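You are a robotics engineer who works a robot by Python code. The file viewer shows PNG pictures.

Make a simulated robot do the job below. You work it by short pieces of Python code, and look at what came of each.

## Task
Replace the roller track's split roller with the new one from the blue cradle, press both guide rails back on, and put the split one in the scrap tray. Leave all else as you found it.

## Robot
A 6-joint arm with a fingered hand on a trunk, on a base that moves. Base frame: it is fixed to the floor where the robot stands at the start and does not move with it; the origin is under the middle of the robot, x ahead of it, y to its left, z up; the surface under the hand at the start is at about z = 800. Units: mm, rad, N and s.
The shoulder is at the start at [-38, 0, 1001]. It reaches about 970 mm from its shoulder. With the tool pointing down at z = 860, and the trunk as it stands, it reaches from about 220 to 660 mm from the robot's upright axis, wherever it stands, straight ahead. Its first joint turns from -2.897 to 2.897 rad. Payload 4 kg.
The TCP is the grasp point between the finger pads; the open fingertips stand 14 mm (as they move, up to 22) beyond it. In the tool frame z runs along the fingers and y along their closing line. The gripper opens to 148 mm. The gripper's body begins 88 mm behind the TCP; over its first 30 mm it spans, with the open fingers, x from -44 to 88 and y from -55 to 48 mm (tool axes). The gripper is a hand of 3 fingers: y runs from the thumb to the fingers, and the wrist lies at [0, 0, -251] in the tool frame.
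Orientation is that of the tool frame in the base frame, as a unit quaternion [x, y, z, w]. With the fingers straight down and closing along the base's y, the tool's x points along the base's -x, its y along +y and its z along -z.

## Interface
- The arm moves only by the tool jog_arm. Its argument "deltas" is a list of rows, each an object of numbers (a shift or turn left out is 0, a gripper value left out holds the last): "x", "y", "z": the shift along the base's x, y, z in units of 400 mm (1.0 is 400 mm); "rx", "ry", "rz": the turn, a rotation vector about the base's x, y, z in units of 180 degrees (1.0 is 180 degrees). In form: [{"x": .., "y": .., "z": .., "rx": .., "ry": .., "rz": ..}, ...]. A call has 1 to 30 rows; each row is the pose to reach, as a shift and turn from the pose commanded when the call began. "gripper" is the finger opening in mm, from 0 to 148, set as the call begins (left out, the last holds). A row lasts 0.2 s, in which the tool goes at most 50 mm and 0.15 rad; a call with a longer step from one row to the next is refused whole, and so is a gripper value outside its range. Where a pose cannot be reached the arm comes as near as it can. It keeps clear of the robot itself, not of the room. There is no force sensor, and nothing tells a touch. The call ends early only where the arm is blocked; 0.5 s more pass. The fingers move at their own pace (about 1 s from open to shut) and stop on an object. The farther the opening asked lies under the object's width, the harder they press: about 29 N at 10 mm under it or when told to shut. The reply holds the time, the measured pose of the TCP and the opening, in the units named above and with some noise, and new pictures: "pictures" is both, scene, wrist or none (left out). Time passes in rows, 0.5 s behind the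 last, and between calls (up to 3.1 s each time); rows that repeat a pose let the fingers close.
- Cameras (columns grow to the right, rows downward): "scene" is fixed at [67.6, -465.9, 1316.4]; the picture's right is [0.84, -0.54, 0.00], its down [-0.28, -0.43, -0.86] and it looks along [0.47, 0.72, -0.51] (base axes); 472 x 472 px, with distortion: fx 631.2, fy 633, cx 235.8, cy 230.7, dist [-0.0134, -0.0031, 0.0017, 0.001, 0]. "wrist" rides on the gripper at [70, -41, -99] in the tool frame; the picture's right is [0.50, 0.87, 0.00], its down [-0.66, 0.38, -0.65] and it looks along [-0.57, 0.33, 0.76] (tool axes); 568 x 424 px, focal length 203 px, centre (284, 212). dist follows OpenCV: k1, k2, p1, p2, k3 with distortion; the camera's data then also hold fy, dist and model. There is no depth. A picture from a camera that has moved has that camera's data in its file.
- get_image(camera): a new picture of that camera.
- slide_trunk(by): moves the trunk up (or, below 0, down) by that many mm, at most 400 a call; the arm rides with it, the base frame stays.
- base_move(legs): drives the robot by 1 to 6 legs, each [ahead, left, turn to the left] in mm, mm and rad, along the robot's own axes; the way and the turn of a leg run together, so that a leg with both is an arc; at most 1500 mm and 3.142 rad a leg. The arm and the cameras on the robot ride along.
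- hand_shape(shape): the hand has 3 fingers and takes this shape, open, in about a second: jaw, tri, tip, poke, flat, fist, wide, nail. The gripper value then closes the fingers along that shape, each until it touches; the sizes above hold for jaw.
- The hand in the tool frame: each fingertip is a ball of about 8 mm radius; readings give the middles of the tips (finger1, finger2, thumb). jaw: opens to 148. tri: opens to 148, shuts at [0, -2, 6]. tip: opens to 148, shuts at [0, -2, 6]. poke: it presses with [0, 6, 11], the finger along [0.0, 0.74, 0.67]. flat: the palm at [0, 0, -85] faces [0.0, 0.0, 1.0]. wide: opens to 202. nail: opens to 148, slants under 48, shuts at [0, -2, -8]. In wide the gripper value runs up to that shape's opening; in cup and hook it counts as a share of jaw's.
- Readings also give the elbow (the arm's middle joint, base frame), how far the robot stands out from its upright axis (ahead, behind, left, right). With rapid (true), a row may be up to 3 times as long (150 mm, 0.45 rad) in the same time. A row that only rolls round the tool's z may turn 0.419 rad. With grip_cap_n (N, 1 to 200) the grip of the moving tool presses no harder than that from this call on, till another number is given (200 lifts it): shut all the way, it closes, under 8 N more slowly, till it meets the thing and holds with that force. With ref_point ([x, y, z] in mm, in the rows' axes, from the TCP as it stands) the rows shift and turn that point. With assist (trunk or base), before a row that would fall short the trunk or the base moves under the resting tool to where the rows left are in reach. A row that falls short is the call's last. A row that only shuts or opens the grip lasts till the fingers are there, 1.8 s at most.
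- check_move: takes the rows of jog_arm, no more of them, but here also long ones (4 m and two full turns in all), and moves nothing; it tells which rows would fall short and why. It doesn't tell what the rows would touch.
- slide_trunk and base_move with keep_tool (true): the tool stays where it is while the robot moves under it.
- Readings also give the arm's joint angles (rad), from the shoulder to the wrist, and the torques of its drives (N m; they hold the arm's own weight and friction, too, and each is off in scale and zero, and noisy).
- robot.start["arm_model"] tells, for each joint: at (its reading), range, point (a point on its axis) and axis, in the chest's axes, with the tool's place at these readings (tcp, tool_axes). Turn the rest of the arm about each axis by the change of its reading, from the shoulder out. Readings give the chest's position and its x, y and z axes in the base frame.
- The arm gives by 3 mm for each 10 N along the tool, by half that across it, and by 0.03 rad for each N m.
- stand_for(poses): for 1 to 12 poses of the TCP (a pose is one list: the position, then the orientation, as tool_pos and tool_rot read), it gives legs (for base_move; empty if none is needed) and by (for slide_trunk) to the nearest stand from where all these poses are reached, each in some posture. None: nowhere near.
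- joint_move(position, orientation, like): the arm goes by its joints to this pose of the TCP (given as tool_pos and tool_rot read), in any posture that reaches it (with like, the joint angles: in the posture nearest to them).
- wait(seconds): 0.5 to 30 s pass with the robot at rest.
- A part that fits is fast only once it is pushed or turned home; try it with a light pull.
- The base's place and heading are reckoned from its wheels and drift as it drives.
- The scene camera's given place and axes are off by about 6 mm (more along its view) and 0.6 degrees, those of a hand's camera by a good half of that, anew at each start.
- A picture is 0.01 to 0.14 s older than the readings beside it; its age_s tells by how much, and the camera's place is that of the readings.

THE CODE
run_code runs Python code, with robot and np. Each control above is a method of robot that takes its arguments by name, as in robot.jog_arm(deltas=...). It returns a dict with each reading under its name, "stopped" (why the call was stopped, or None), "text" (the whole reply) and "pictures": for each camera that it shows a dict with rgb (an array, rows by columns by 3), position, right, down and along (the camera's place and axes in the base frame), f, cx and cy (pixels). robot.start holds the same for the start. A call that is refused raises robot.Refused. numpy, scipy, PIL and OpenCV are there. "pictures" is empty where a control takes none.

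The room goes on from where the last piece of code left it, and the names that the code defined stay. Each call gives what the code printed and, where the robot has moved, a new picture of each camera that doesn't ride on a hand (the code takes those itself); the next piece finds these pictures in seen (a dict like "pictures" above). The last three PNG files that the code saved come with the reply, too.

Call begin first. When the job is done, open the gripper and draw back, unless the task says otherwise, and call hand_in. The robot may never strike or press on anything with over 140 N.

Request:
begin()

```text
The code runs in /workdir/runs/start0.
time: 0.0
tool_pos: [449.0, -129.4, 958.5]
tool_rot: [0.0, 1.0, 0.0, -0.001]
finger_gap: 148.0
shape: jaw
fingertips: [[71.3, 41.1, 7.0], [-71.5, 40.5, 6.3], [0.2, -83.2, 5.7]]
joint angles: [0.286, 0.204, 0.0, 1.648, 0.063, 1.101, -1.881]
joint torques: [1.7, -16.16, 1.12, -6.48, -0.13, 0.0, 0.08]
elbow: [138.0, -31.3, 1329.9]
trunk travel left (down, up): [-150.0, 167.0]
robot x, y, heading: [-0.5, 1.8, -0.006]
stands out: [532.0, 316.0, 354.0, 260.0]
chest position: [-67.2, 0.5, 1006.5]
chest axes: [[0.9806, 0.0, -0.196], [0.0, 1.0, 0.0], [0.196, 0.0, 0.9806]]
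at 0 s; pictures: scene
```

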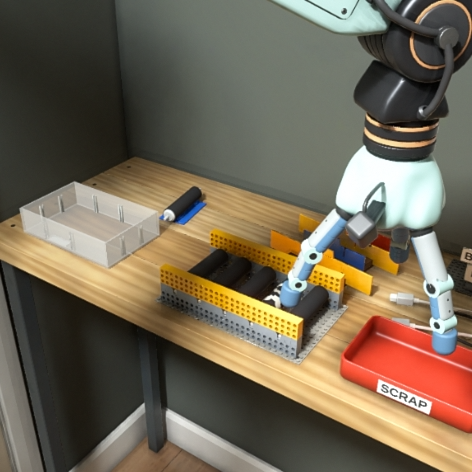

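```python
import numpy as np, cv2
from PIL import Image
print(robot.start.keys())
print(robot.start['arm_model'])
for c in ['scene','wrist']:
    r=robot.get_image(camera=c)
    p=r['pictures'][c]
    print({k:v for k,v in p.items() if k!='rgb'})
    im=Image.fromarray(p['rgb']); im=im.resize((im.width*2,im.height*2),Image.LANCZOS); im.save(c+'.png')
print(r.keys()); print(r['text'])
```

```text
dict_keys(['stopped', 'text', 'time', 'tool_pos', 'tool_rot', 'finger_gap', 'shape', 'fingertips', 'joint angles', 'joint torques', 'elbow', 'trunk travel left (down, up)', 'robot x, y, heading', 'stands out', 'chest position', 'chest axes', 'pictures', 'arm_model'])
{'at': [0.28693, 0.20438, 0.0, 1.64759, 0.06231, 1.10078, -1.88059], 'range': [[-2.86234, 2.86234], [-1.46608, 2.05949], [0.0, 0.0], [0.03491, 2.56563], [-2.86234, 2.86234], [-2.00713, 2.00713], [-3.00197, 3.00197]], 'point': [[30.0, 0.0, -167.5], [30.0, 0.0, 0.0], [51.9, -6.5, 110.0], [138.6, -32.1, 358.9], [250.6, -65.1, 364.7], [467.2, -129.0, 299.5], [480.9, -129.0, 230.8]], 'axis': [[0.0, 0.0, -1.0], [0.2831, 0.9591, 0.0], [0.0, 0.0, 0.0], [0.2831, 0.9591, 0.0], [0.9214, -0.272, -0.2776], [0.2991, 0.9524, 0.0598], [0.1961, -0.0001, -0.9806]], 'slides': [False, False, False, False, False, False, False], 'tcp': [516.3, -129.1, 53.7], 'tool_axes': [[-0.9806, 0.0001, -0.1961], [0.0001, 1.0, -0.0001], [0.1961, -0.0001, -0.9806]]}
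{'position': array([  67.6, -465.9, 1316.4]), 'right': array([ 0.8397, -0.5431,  0.    ]), 'down': array([-0.2765, -0.4275, -0.8607]), 'along': array([ 0.4674,  0.7227, -0.5091]), 'f': 631.2, 'cx': 235.8, 'cy': 230.7, 'fy': 633.0, 'dist': array([-0.0134, -0.0031,  0.0017,  0.001 ,  0.    ]), 'model': 'radial', 'age_s': 0.098}
{'position': array([ 379.1, -168.8, 1056.6]), 'right': array([-0.4998,  0.8662,  0.0016]), 'down': array([0.6557, 0.3771, 0.6541]), 'along': array([ 0.5659,  0.328 , -0.7564]), 'f': 203.4, 'cx': 284.0, 'cy': 212.0, 'age_s': 0.109}
dict_keys(['stopped', 'text', 'taken', 'pictures'])
taken
at 0 s; pictures: scene.png, wrist.png
```

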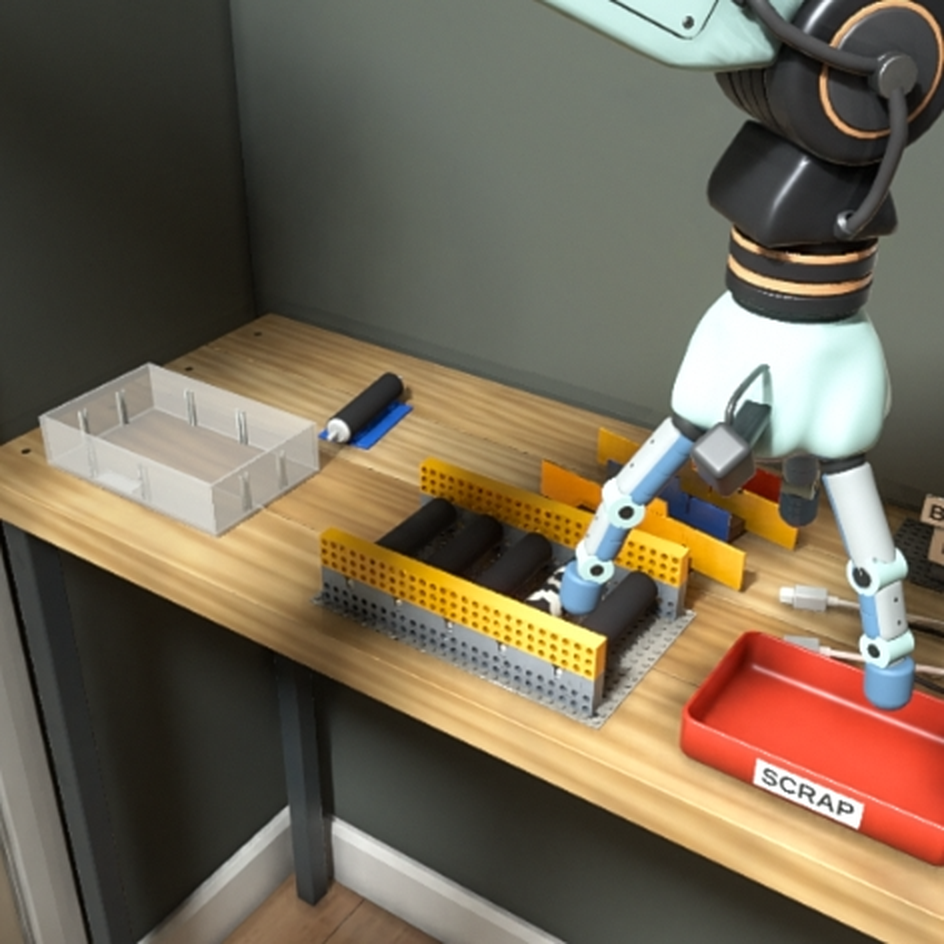

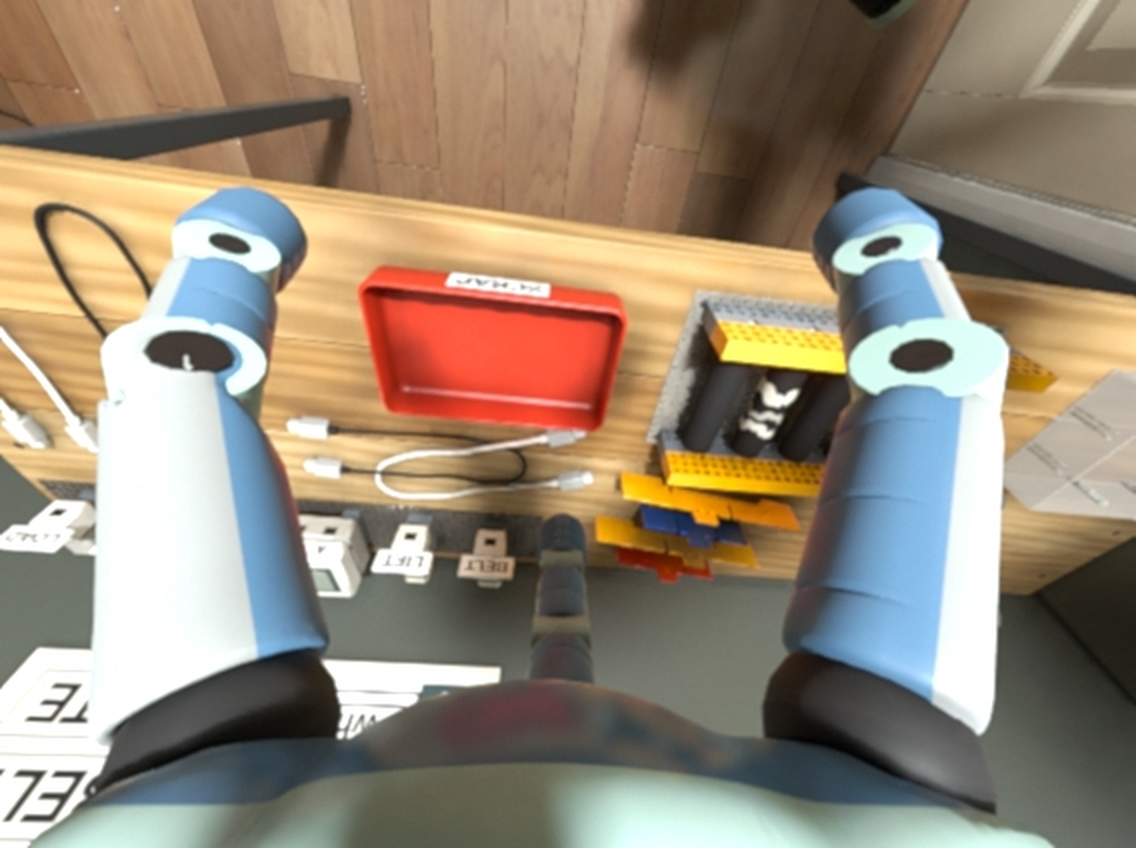

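```python
from scipy.spatial.transform import Rotation as Rot
from PIL import ImageDraw
def ray(p,u,v):
    if 'dist' in p:
        K=np.array([[p['f'],0,p['cx']],[0,p.get('fy',p['f']),p['cy']],[0,0,1]])
        x,y=cv2.undistortPoints(np.array([[[u,v]]],float),K,np.array(p['dist'],float))[0,0]
    else:
        x,y=(u-p['cx'])/p['f'],(v-p['cy'])/p['f']
    d=x*np.array(p['right'])+y*np.array(p['down'])+np.array(p['along'])
    return np.array(p['position'],float),d/np.linalg.norm(d)
def bp(p,u,v,z):
    o,d=ray(p,u,v); return o+d*(z-o[2])/d[2]
def proj(p,X):
    X=np.atleast_2d(np.array(X,float))-p['position']
    c=np.stack([X@p['right'],X@p['down'],X@p['along']],1)
    if 'dist' in p:
        K=np.array([[p['f'],0,p['cx']],[0,p.get('fy',p['f']),p['cy']],[0,0,1]])
        return cv2.projectPoints(c,np.zeros(3),np.zeros(3),K,np.array(p['dist'],float))[0][:,0]
    return np.stack([p['cx']+p['f']*c[:,0]/c[:,2],p['cy']+p['f']*c[:,1]/c[:,2]],1)
def tri(obs):
    A=np.zeros((3,3));b=np.zeros(3)
    for p,u,v in obs:
        o,d=ray(p,u,v);M=np.eye(3)-np.outer(d,d);A+=M;b+=M@o
    X=np.linalg.solve(A,b)
    return X,[np.round(proj(p,X)[0]-[u,v],1) for p,u,v in obs]
def crop(p,box,s,name,grid=20):
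    im=Image.fromarray(p['rgb']).crop(box); im=im.resize((im.width*s,im.height*s),Image.BICUBIC)
    d=ImageDraw.Draw(im)
    if grid:
        for u in range((box[0]//grid+1)*grid,box[2],grid):
            x=(u-box[0]+.5)*s; d.line([x,0,x,8],fill=(0,255,0)); d.text((x+2,8),str(u),fill=(0,255,0))
        for v in range((box[1]//grid+1)*grid,box[3],grid):
            y=(v-box[1]+.5)*s; d.line([0,y,8,y],fill=(0,255,0)); d.text((10,y-5),str(v),fill=(0,255,0))
    im.save(name); return im
def snap(c): return robot.get_image(camera=c)['pictures'][c]
S0=snap('scene');W0=snap('wrist')
crop(S0,(140,180,380,380),5,'a.png')
crop(W0,(280,120,540,310),5,'b.png')
np.set_printoptions(precision=1,suppress=True)
for n,(a,b) in dict(railnear_Rtop=((603/2,640/2),(722/2,360/2)),railfar_Rtop=((688/2,548/2),(668/2,484/2)),base_corner=((597/2,727/2),(697/2,291/2)),base2=((695/2,615/2),(647/2,441/2))).items():
    print(n,tri([(S0,*a),(W0,*b)]))
for u,v in [(320,600),(597,727),(695,615),(340,440),(412,408),(0,520),(860,940),(270,315),(215,535),(45,462)]:
    print(u,v,bp(S0,u/2,v/2,800))
```

```text
railnear_Rtop (array([441.1, -30. , 860.1]), [array([1.5, 1.1]), array([2. , 0.5])])
railfar_Rtop (array([521.8,  -8.3, 881.5]), [array([1.5, 0.7]), array([1.6, 0.3])])
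base_corner (array([426. , -47.8, 815.9]), [array([1.7, 0.9]), array([1.9, 0.1])])
base2 (array([539.6,  -1.7, 820. ]), [array([0.9, 0.2]), array([ 0.7, -0.1])])
320 600 [355.4 168.5 800. ]
597 727 [436.6 -32.2 800. ]
695 615 [557.9  18.  800. ]
340 440 [469.1 355.5 800. ]
412 408 [547.6 371.2 800. ]
0 520 [199.3 387.  800. ]
860 940 [ 452.1 -222.2  800. ]
270 315 [528.2 617.7 800. ]
215 535 [326.6 280.7 800. ]
45 462 [253.  453.3 800. ]
at 0 s; pictures: a.png, b.png
```

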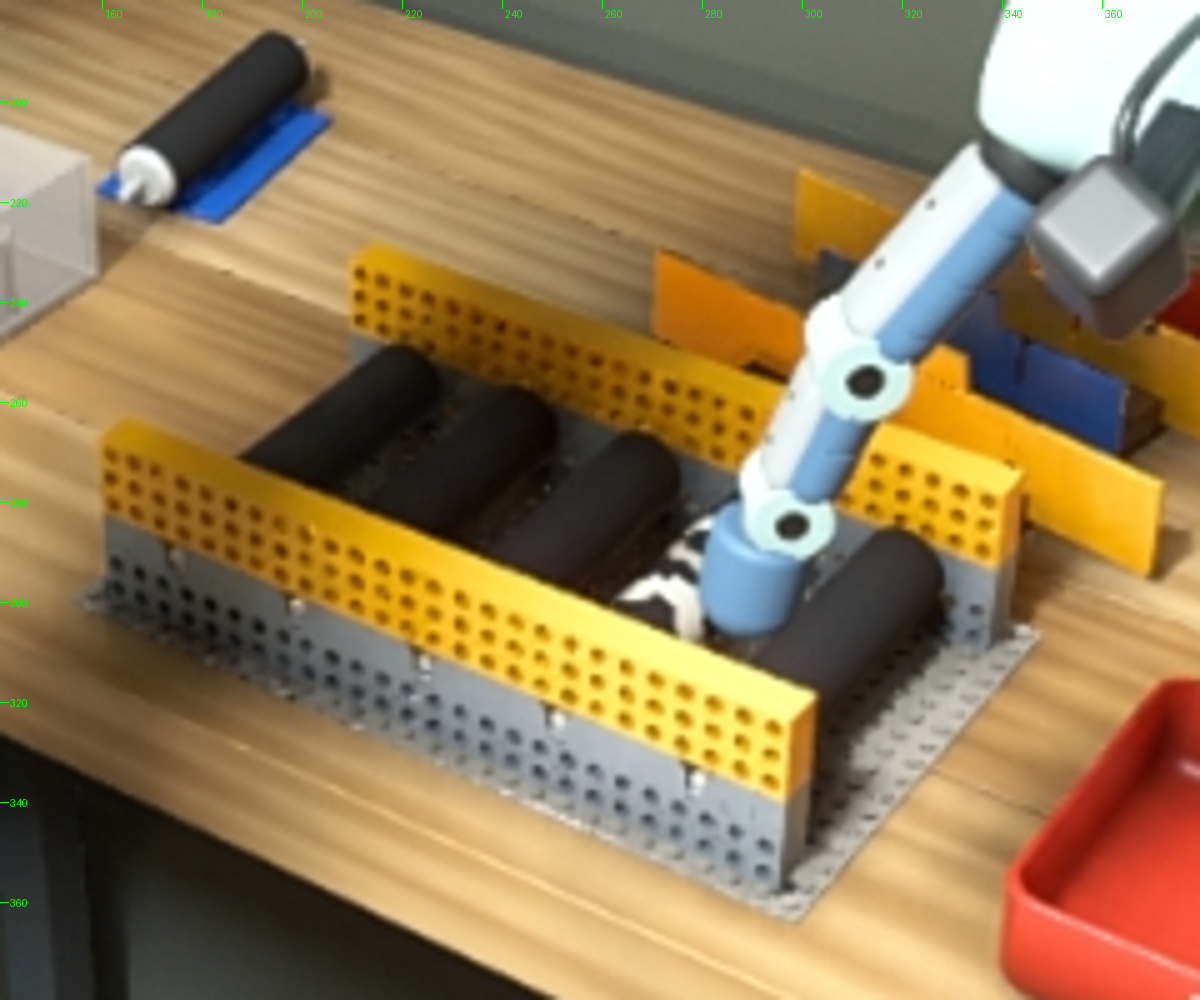

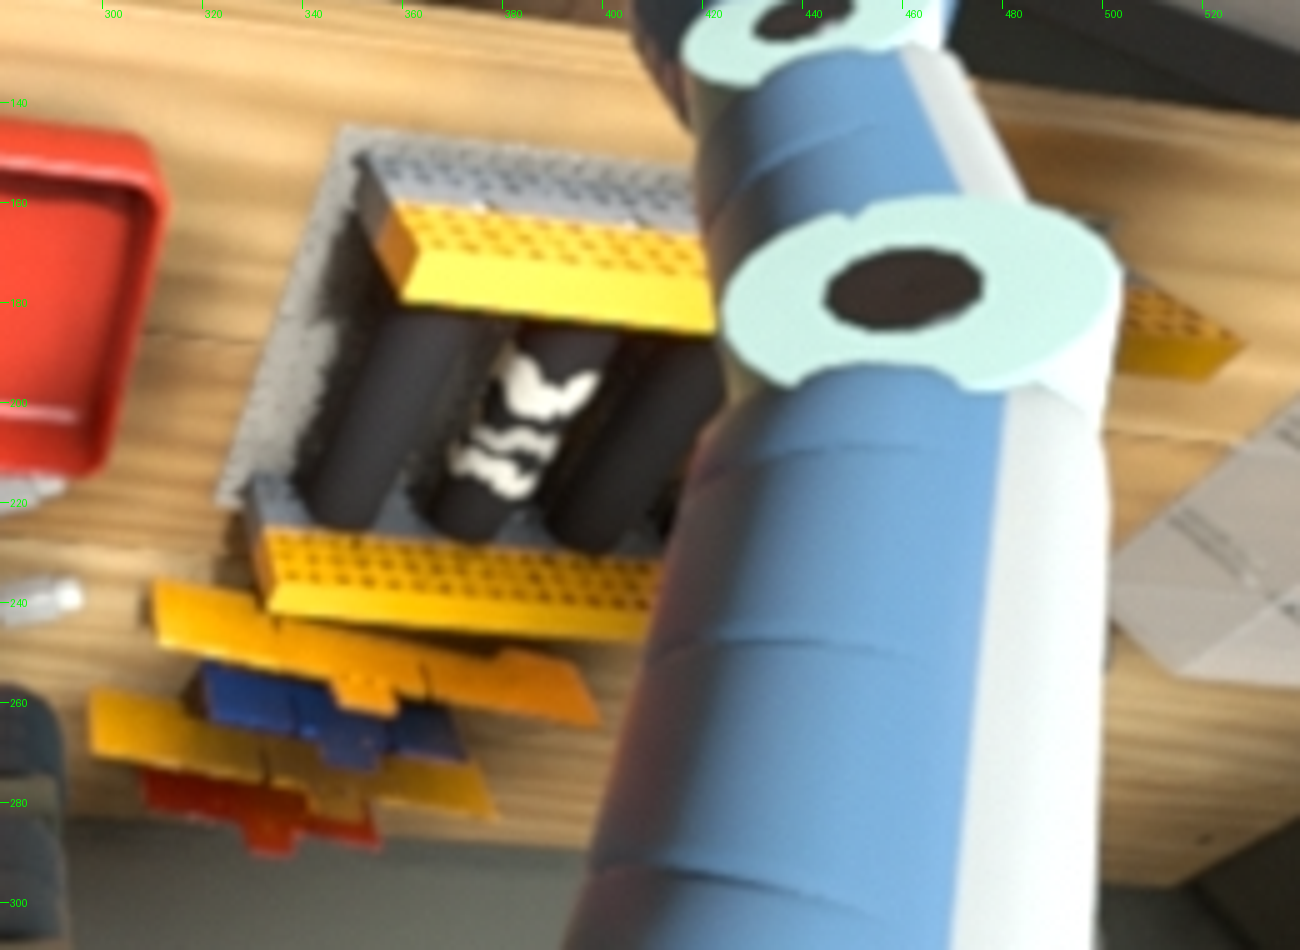

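```python
class St: pass
st=St(); st.p=np.array(robot.start['tool_pos'],float); st.R=Rot.from_quat(robot.start['tool_rot']); st.last=robot.start
st.p=np.array([449.0,-129.4,958.5]); st.R=Rot.from_quat([0,1,0,0])
R0=Rot.from_quat([0,1,0,0])
def Rz(deg): return Rot.from_euler('z',deg,degrees=True)
def rows_to(p,R,step=30,rstep=0.12,hold=0):
    dp=np.array(p,float)-st.p; rv=(R*st.R.inv()).as_rotvec()
    n=int(max(1,np.ceil(np.linalg.norm(dp)/step),np.ceil(np.linalg.norm(rv)/rstep)))
    return dp,rv,n
def mkrow(dp,rv): return dict(x=dp[0]/400,y=dp[1]/400,z=dp[2]/400,rx=rv[0]/np.pi,ry=rv[1]/np.pi,rz=rv[2]/np.pi)
def show(r):
    p=np.array(r['tool_pos']);R=Rot.from_quat(r['tool_rot'])
    print('t',r['time'],'pos',p,'err',p-st.p,'rerr',np.round(np.degrees((R*st.R.inv()).as_rotvec()),2).tolist(),'gap',r['finger_gap'],'stop',r['stopped'])
def move(p=None,R=None,step=30,rstep=0.12,hold=1,quiet=False,**kw):
    p=st.p.copy() if p is None else np.array(p,float); R=st.R if R is None else R
    while True:
        dp,rv,n=rows_to(p,R,step,rstep)
        m=min(n,30-hold)
        rows=[mkrow(dp*i/n,rv*i/n) for i in range(1,m+1)]
        if m==n: rows+= [rows[-1]]*hold
        r=robot.jog_arm(deltas=rows,**kw)
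        st.p=st.p+dp*m/n; st.R=Rot.from_rotvec(rv*m/n)*st.R; st.last=r
        if r['stopped']:
            print('STOPPED',r['text']); break
        if m==n: break
    if not quiet: show(r)
    return r
def check(p,R):
    dp,rv,n=rows_to(p,R,60,0.25)
    return robot.check_move(deltas=[mkrow(dp*i/n,rv*i/n) for i in range(1,n+1)])['text']
def save(p,name,s=2):
    im=Image.fromarray(p['rgb']); im.resize((im.width*s,im.height*s),Image.LANCZOS).save(name)
move([449,-129.4,1000]); r=move([450,70,1000],Rz(-8)*R0); print(r['text'])
W1=snap('wrist'); save(W1,'w.png'); S1=snap('scene'); crop(S1,(140,180,380,380),5,'a.png')
```

```text
t 0.9 pos [ 450.8 -127.7  998.3] err [ 1.8  1.7 -1.7] rerr [0.0, 0.11, 0.0] gap 148.0 stop None
t 2.8 pos [450.7  72.  998.9] err [ 0.7  2.  -1.1] rerr [-0.22, 0.13, 0.09] gap 148.0 stop None
time: 2.8
tool_pos: [450.7, 72.0, 998.9]
tool_rot: [0.069, 0.998, -0.002, -0.001]
finger_gap: 148.0
shape: jaw
fingertips: [[71.3, 41.1, 7.0], [-71.5, 40.5, 6.3], [0.2, -83.2, 5.7]]
joint angles: [-0.166, 0.141, 0.0, 1.611, -0.037, 1.197, -1.257]
joint torques: [1.15, -15.63, 1.04, -6.3, -0.07, -0.03, 0.04]
elbow: [118.4, 15.5, 1344.0]
joints allow a turn about the tool's z of: [4.189, -1.745]
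trunk travel left (down, up): [-150.0, 167.0]
robot x, y, heading: [-0.5, 1.8, -0.006]
stands out: [538.0, 316.0, 354.0, 260.0]
chest position: [-67.3, 0.3, 1006.5]
chest axes: [[0.9806, 0.0, -0.196], [0.0, 1.0, 0.0002], [0.196, -0.0002, 0.9806]]
at 3 s; pictures: scene, w.png, a.png
```

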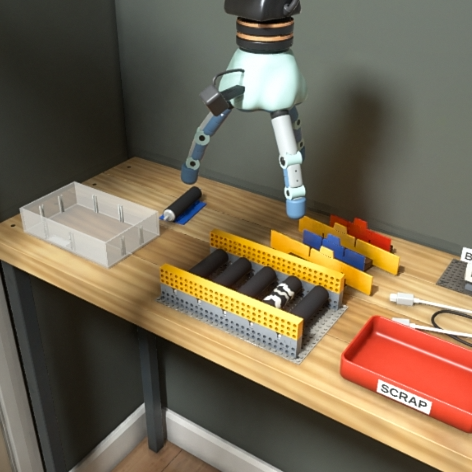

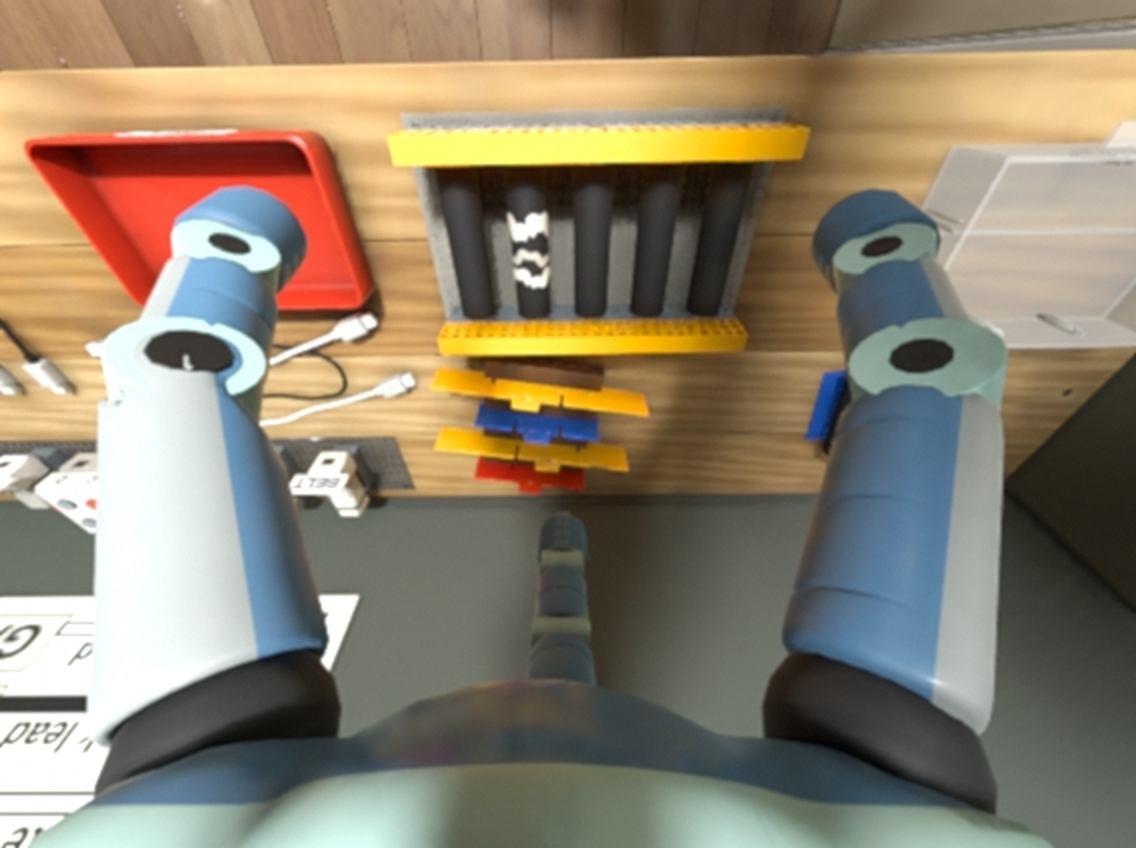

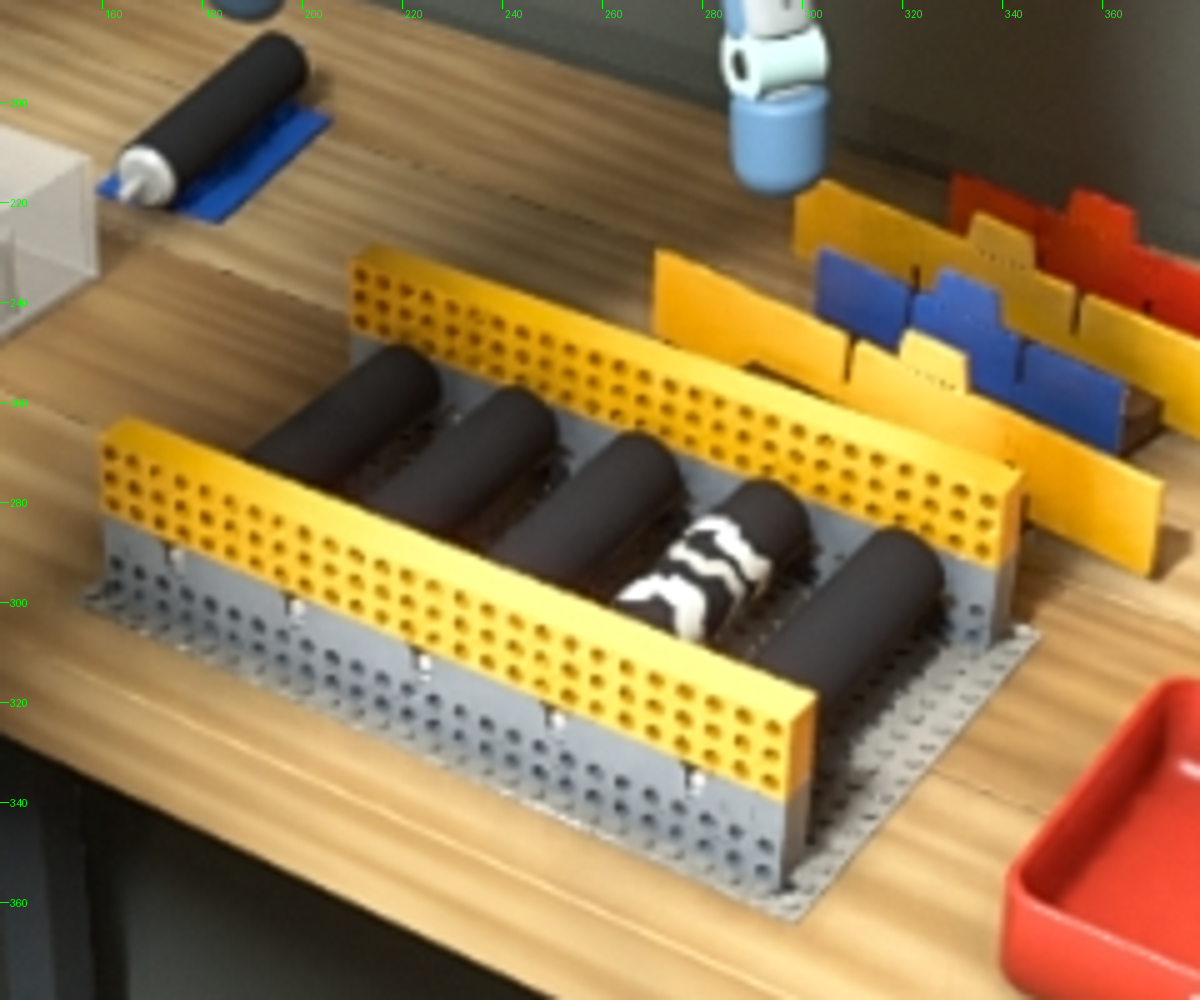

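```python
views={}
def look(name,s=2,fn=None):
    r=robot.jog_arm(deltas=[mkrow(np.zeros(3),np.zeros(3))],pictures='wrist')
    p=r['pictures']['wrist']; p=dict(p); p['tp']=np.array(r['tool_pos']); p['tq']=np.array(r['tool_rot']); p['gap']=r['finger_gap']; p['tips']=r['fingertips']
    views[name]=p; st.last=r
    save(p,fn or ('v_'+name+'.png'),s); return p
look('v0')
move([450,70,915]); look('v1')
move([385,45,900]); look('v2')
move([450,70,925]); move([460,60,925],Rz(-68)*R0); look('v3')
print({k:v for k,v in views['v3'].items() if k!='rgb'})
```

```text
t 4.2 pos [451.2  71.1 911.5] err [ 1.2  1.1 -3.5] rerr [-0.11, 0.12, 0.2] gap 148.0 stop None
t 5.7 pos [385.7  44.7 897.5] err [ 0.7 -0.3 -2.5] rerr [0.0, 0.0, 0.2] gap 148.0 stop None
t 7.1 pos [449.6  69.5 923.2] err [-0.4 -0.5 -1.8] rerr [-0.11, 0.12, 0.2] gap 148.0 stop None
t 9.2 pos [461.8  58.4 925. ] err [ 1.8 -1.6  0. ] rerr [-0.25, 0.03, 0.17] gap 148.0 stop None
{'position': array([ 397.8,  109.9, 1023.9]), 'right': array([ 0.6,  0.8, -0. ]), 'down': array([ 0.6, -0.5,  0.7]), 'along': array([ 0.5, -0.4, -0.8]), 'f': 203.4, 'cx': 284.0, 'cy': 212.0, 'age_s': 0.09, 'tp': array([461.8,  58.6, 925. ]), 'tq': array([ 0.6,  0.8, -0. ,  0. ]), 'gap': 148.0, 'tips': [[71.3, 41.1, 7.0], [-71.5, 40.5, 6.3], [0.2, -83.2, 5.7]]}
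at 9 s; pictures: scene, v_v1.png, v_v2.png, v_v3.png
```

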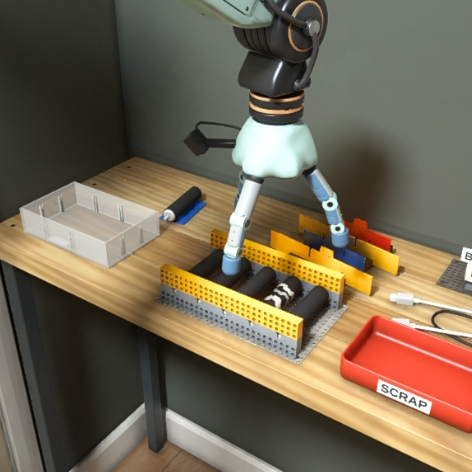

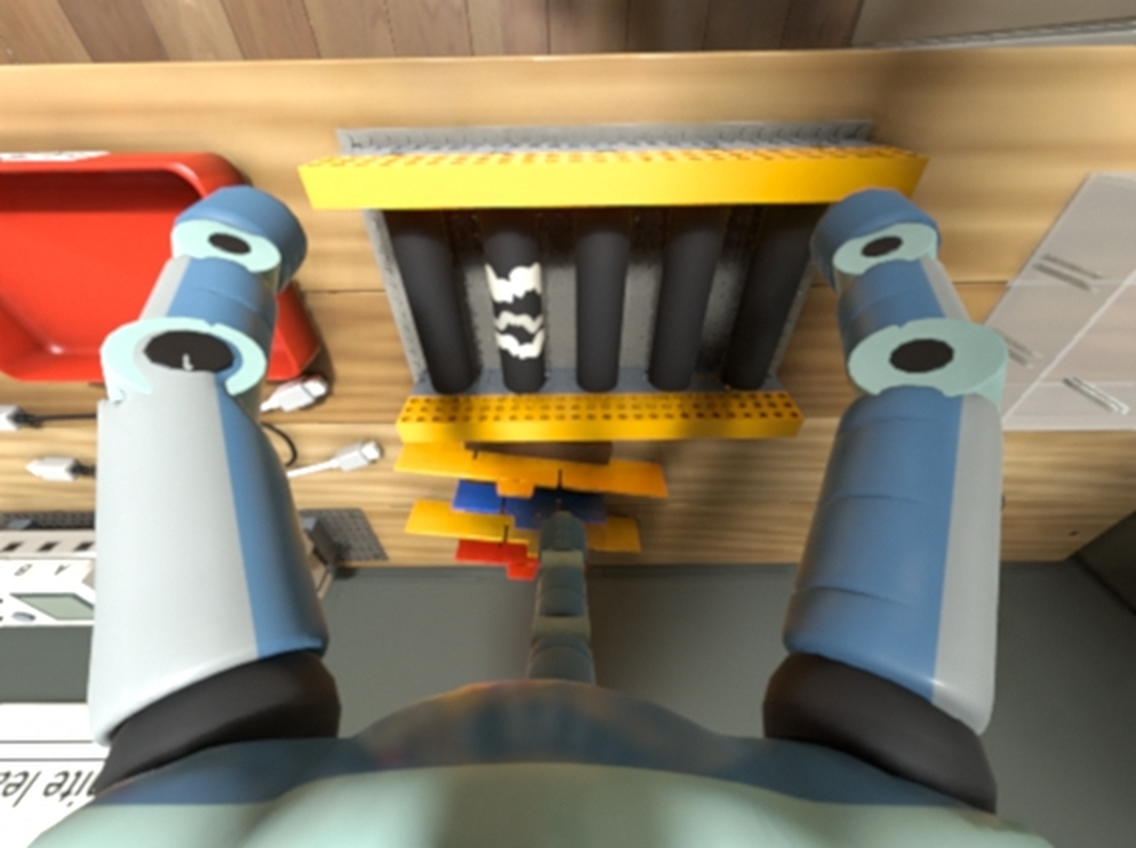

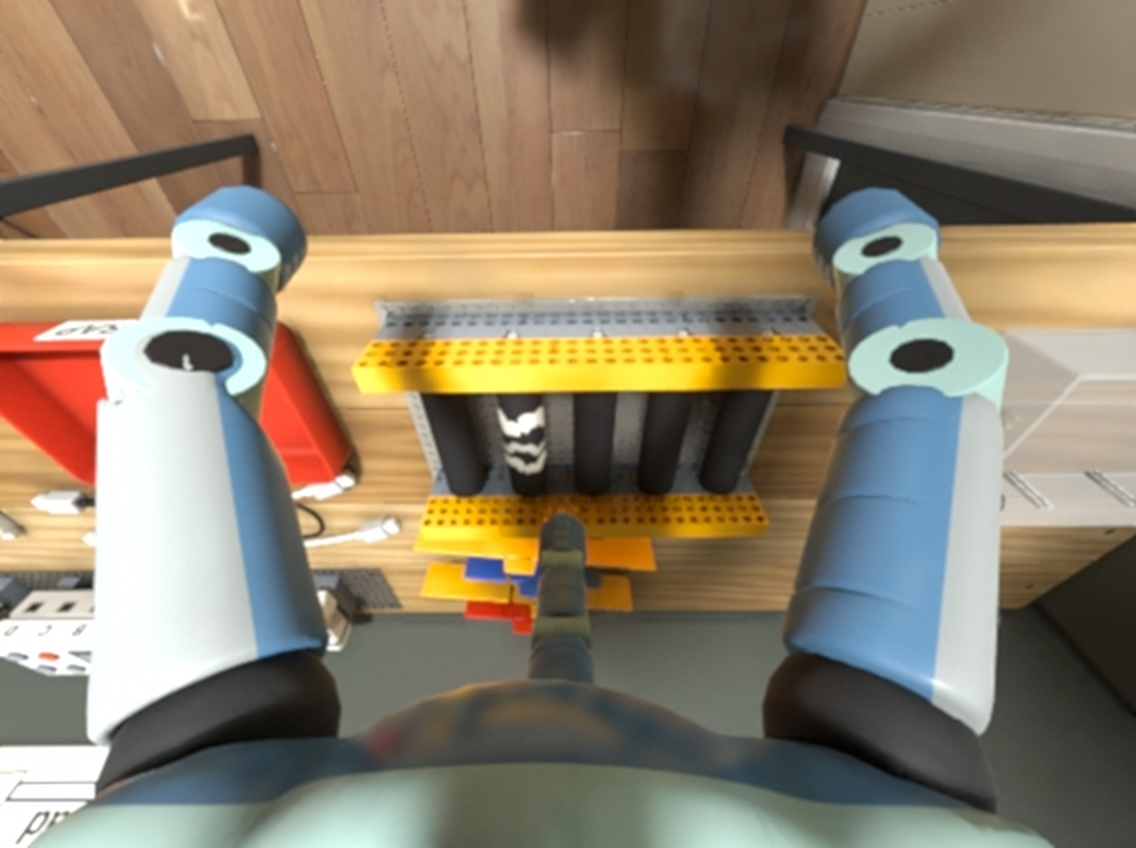

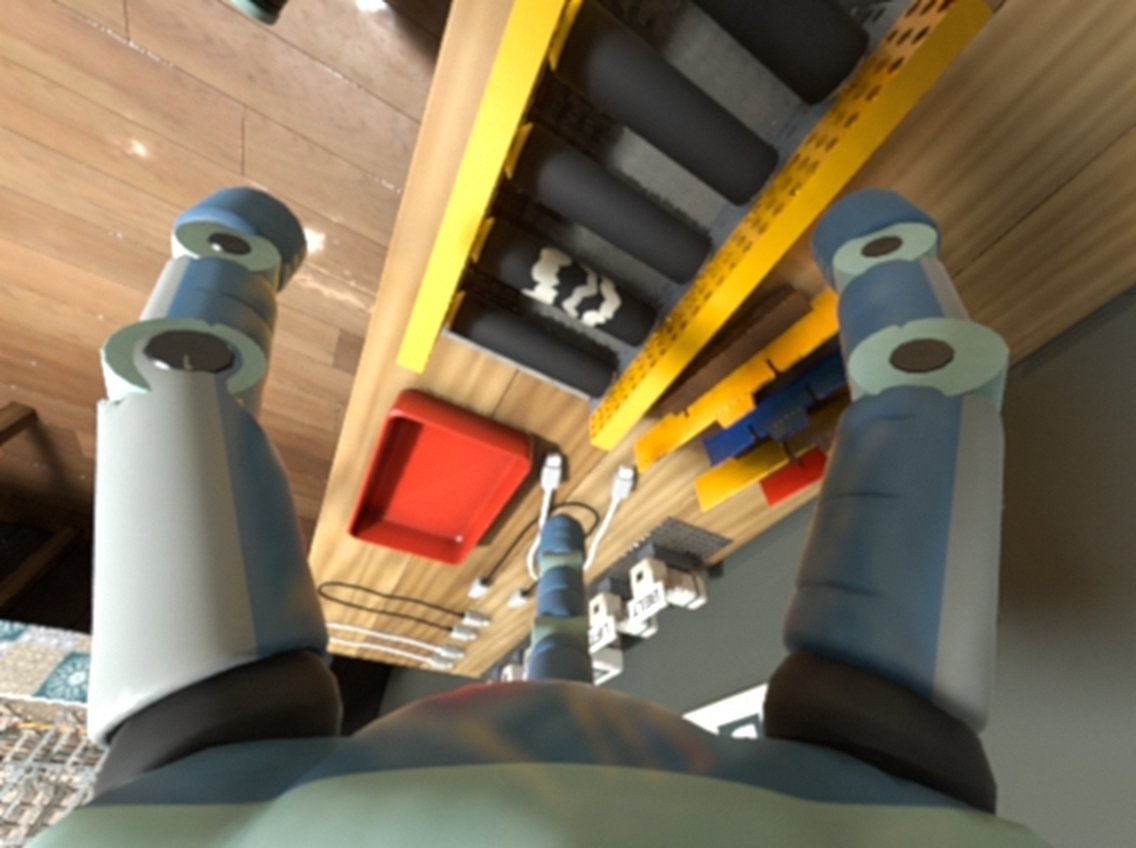

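```python
def h(n,u,v): return (views[n],(u-.5)/2,(v-.5)/2)
P={}
pts={
'nR_out':[h('v0',388,135),h('v1',299,167),h('v2',353,367),h('v3',397,363)],
'nR_in':[h('v0',394,167),h('v1',312,208),h('v2',360,393),h('v3',422,374)],
'nL_out':[h('v0',810,127),h('v1',928,158)],
'fR_in':[h('v0',438,337),h('v1',397,422),h('v2',420,525),h('v3',590,441)],
'fR_out':[h('v0',441,355),h('v1',403,442),h('v3',608,450)],
'fL_in':[h('v0',747,335),h('v1',803,417),h('v2',769,521)],
'fL_out':[h('v0',743,351),h('v1',796,436),h('v2',764,534)],
'bR':[h('v0',402,115),h('v1',336,129),h('v2',374,302)],
'bL':[h('v0',785,108),h('v1',872,120),h('v2',816,295)],
}
for k,o in pts.items():
    X,e=tri(o);P[k]=X;print(k,X,e)
crop(views['v3'],(190,0,400,230),5,'a.png')
crop(views['v2'],(170,130,440,290),5,'b.png')
```

```text
nR_out [433.5 -34.4 844.5] [array([0.4, 1.8]), array([4. , 0.7]), array([ 0.9, -2.2]), array([-2. ,  2.9])]
nR_in [446.2 -30.  844.7] [array([0.2, 1. ]), array([3.9, 1.4]), array([ 1.5, -2.5]), array([-2.1,  3.3])]
nL_out [349.2 160.9 848.4] [array([-0.4,  1. ]), array([ 0.9, -1.4])]
fR_in [541.5  10.9 842.6] [array([0.6, 1.7]), array([ 2.3, -0.5]), array([ 0.8, -1.8]), array([-2.2,  2.5])]
fR_out [559.6  14.2 836.2] [array([0.1, 1.4]), array([ 1.9, -2.1]), array([-1. ,  1.4])]
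fL_in [455.1 206.5 846.8] [array([-0.1,  0.1]), array([0.9, 0.1]), array([-0.6, -0.2])]
fL_out [466.1 211.2 848. ] [array([-0.1,  0.2]), array([ 0.9, -0.1]), array([-0.6, -0.1])]
bR [429.  -42.7 799. ] [array([-0.6, -0.4]), array([1.1, 0.3]), array([-0.2,  0.2])]
bL [341.2 165.1 796.6] [array([ 0. , -0.1]), array([-0.2,  0.2]), array([ 0.1, -0. ])]
at 9 s; pictures: a.png, b.png
```

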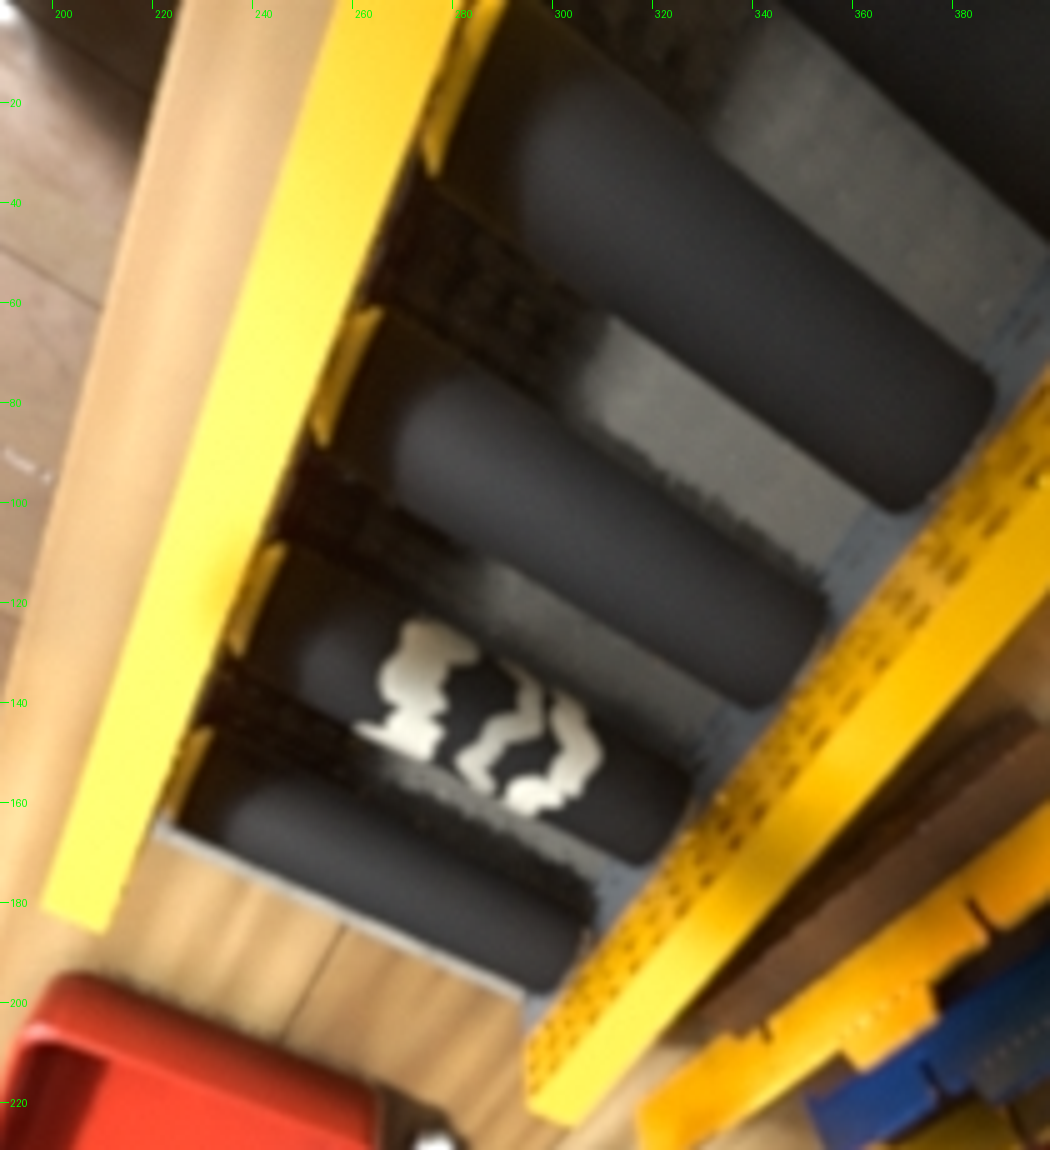

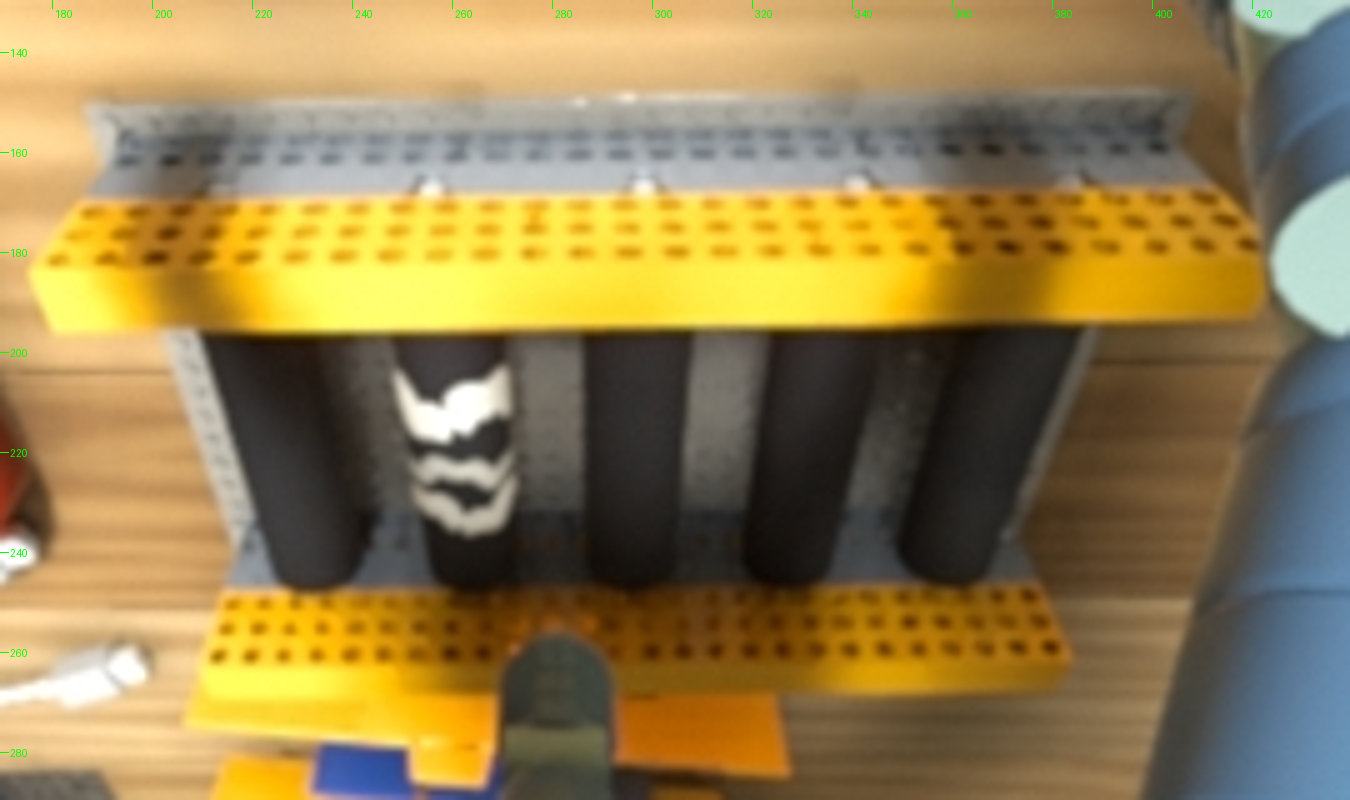

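```python
move([435,110,935],Rz(-68)*R0); look('v4')
move([440,110,935],Rz(-98)*R0); look('v5')
move([470,90,935],Rz(-188)*R0); look('v6')
```

```text
t 10.2 pos [435.6 109.  935. ] err [ 0.6 -1.   0. ] rerr [-0.25, 0.03, 0.27] gap 148.0 stop None
t 12.0 pos [442.1 110.4 935.9] err [2.1 0.4 0.9] rerr [-0.15, 0.17, -0.19] gap 148.0 stop None
t 15.4 pos [470.5  90.5 935.4] err [0.5 0.5 0.4] rerr [0.24, 0.1, -0.38] gap 148.0 stop None
at 16 s; pictures: scene, v_v4.png, v_v5.png, v_v6.png
```

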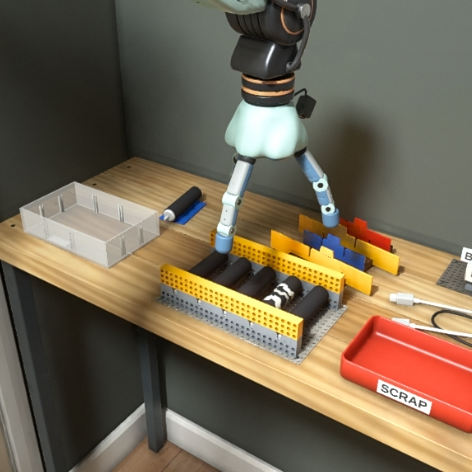

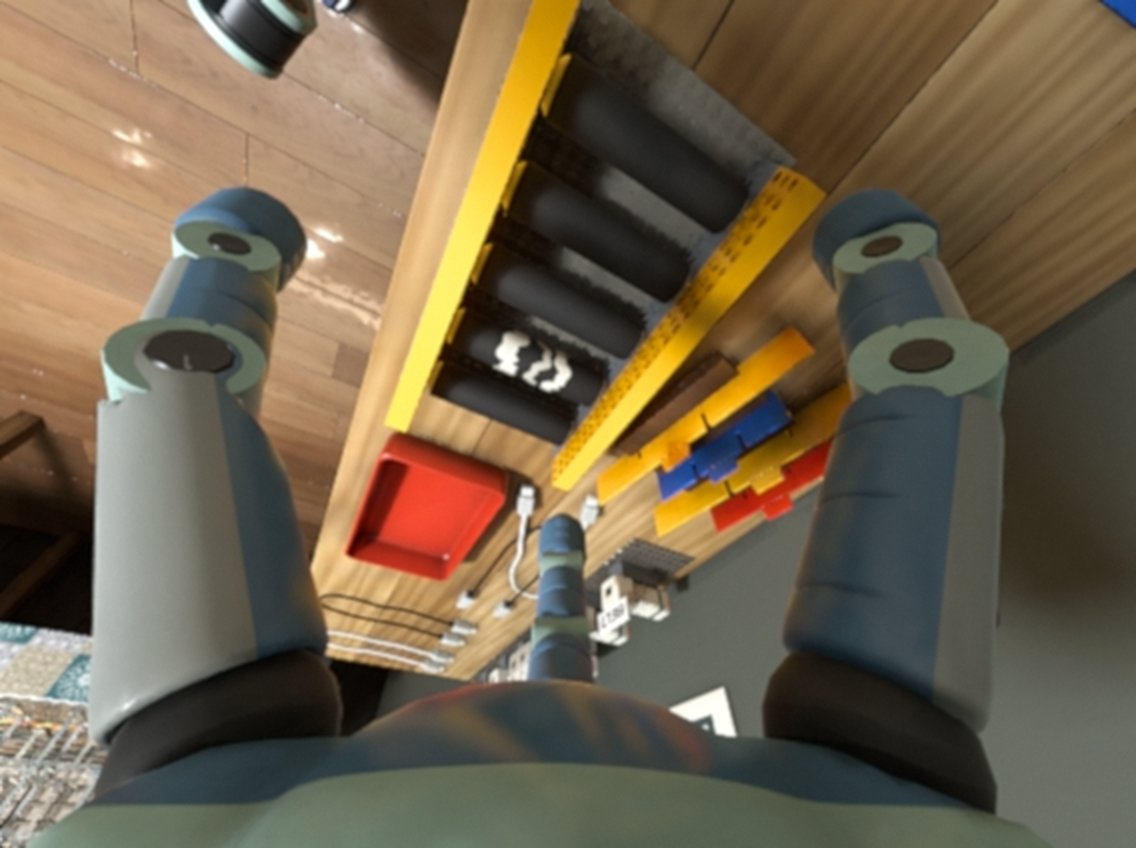

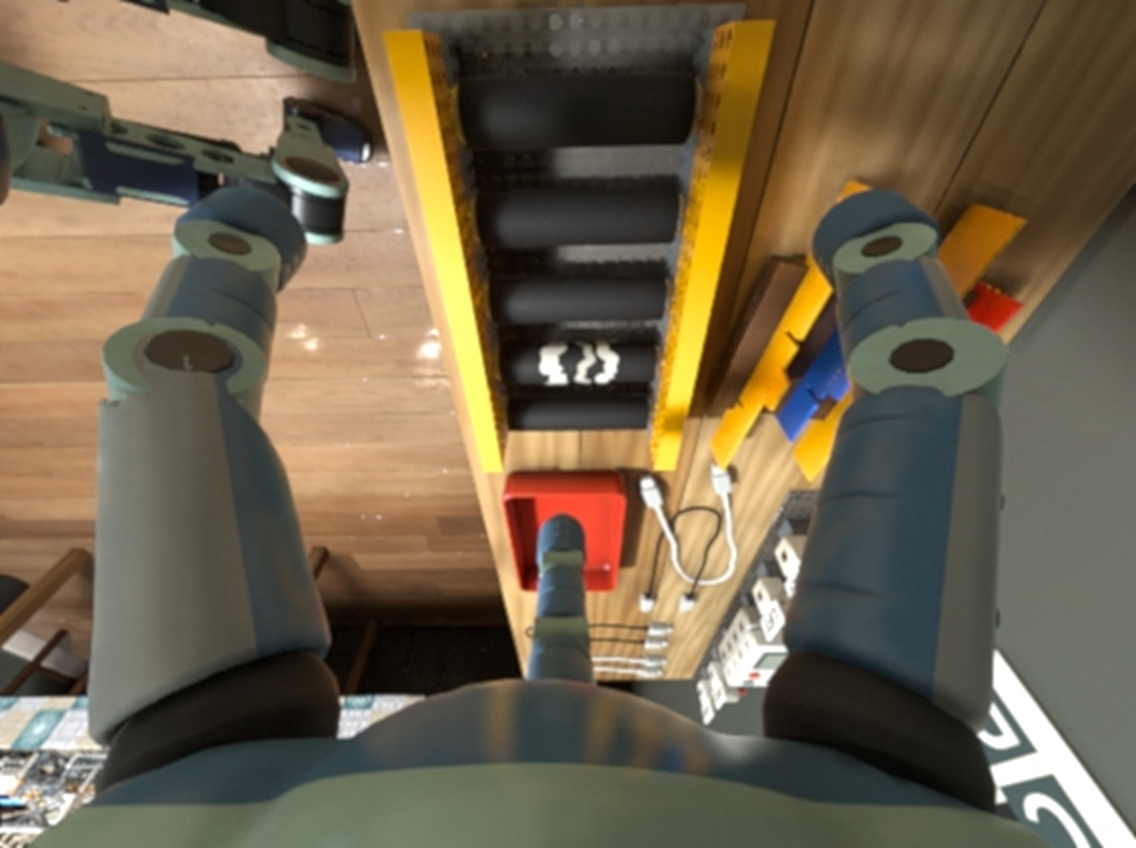

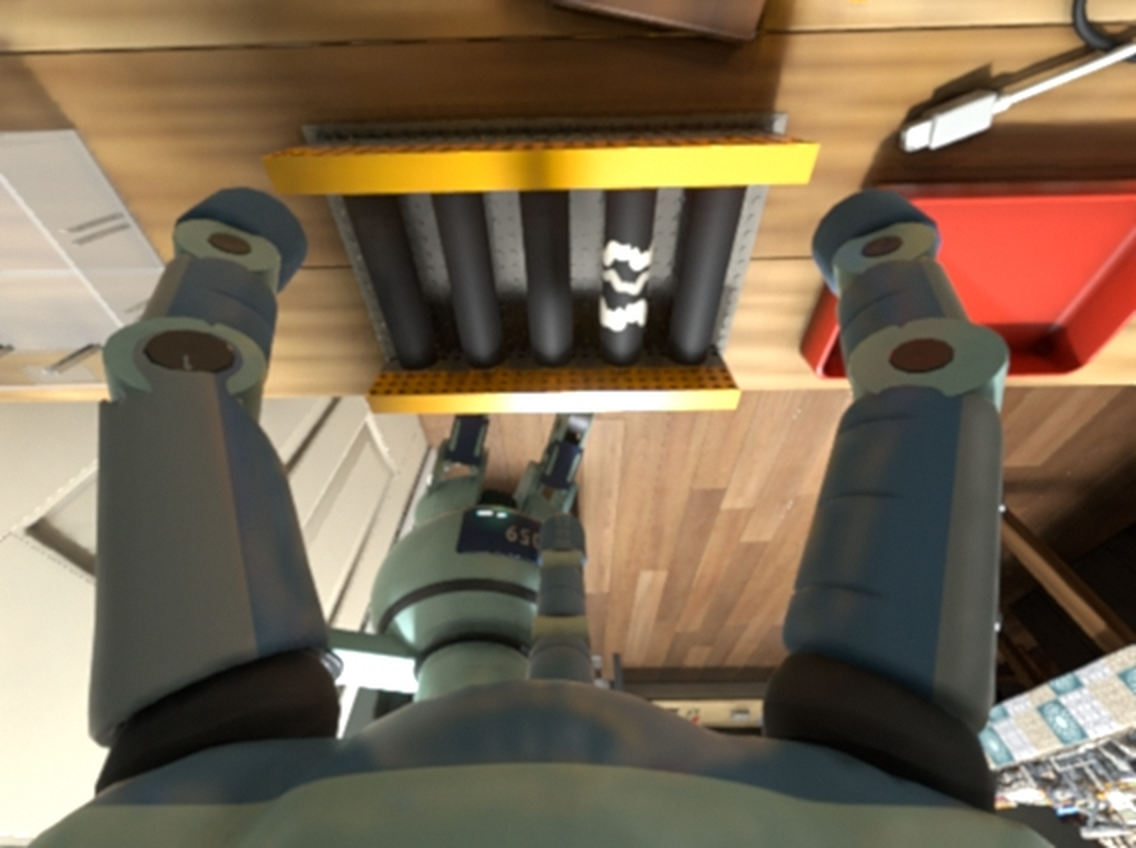

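```python
move([470,90,940],Rz(-140)*R0); look('v7')
move([460,70,940],Rz(-30)*R0)
move([465,40,935],Rz(22)*R0); look('v8')
move([475,20,935],Rz(80)*R0); look('v9')
```

```text
t 17.5 pos [471.3  89.7 939.8] err [ 1.3 -0.3 -0.2] rerr [0.08, -0.22, -0.12] gap 148.0 stop None
t 21.4 pos [460.5  69.2 939.4] err [ 0.5 -0.8 -0.6] rerr [0.08, -0.14, 0.2] gap 148.0 stop None
t 23.5 pos [465.6  40.7 935.1] err [0.6 0.7 0.1] rerr [-0.25, 0.07, 0.01] gap 148.0 stop None
t 26.1 pos [476.3  21.4 935.4] err [1.3 1.4 0.4] rerr [0.01, 0.16, 0.02] gap 148.0 stop None
at 26 s; pictures: scene, v_v7.png, v_v8.png, v_v9.png
```

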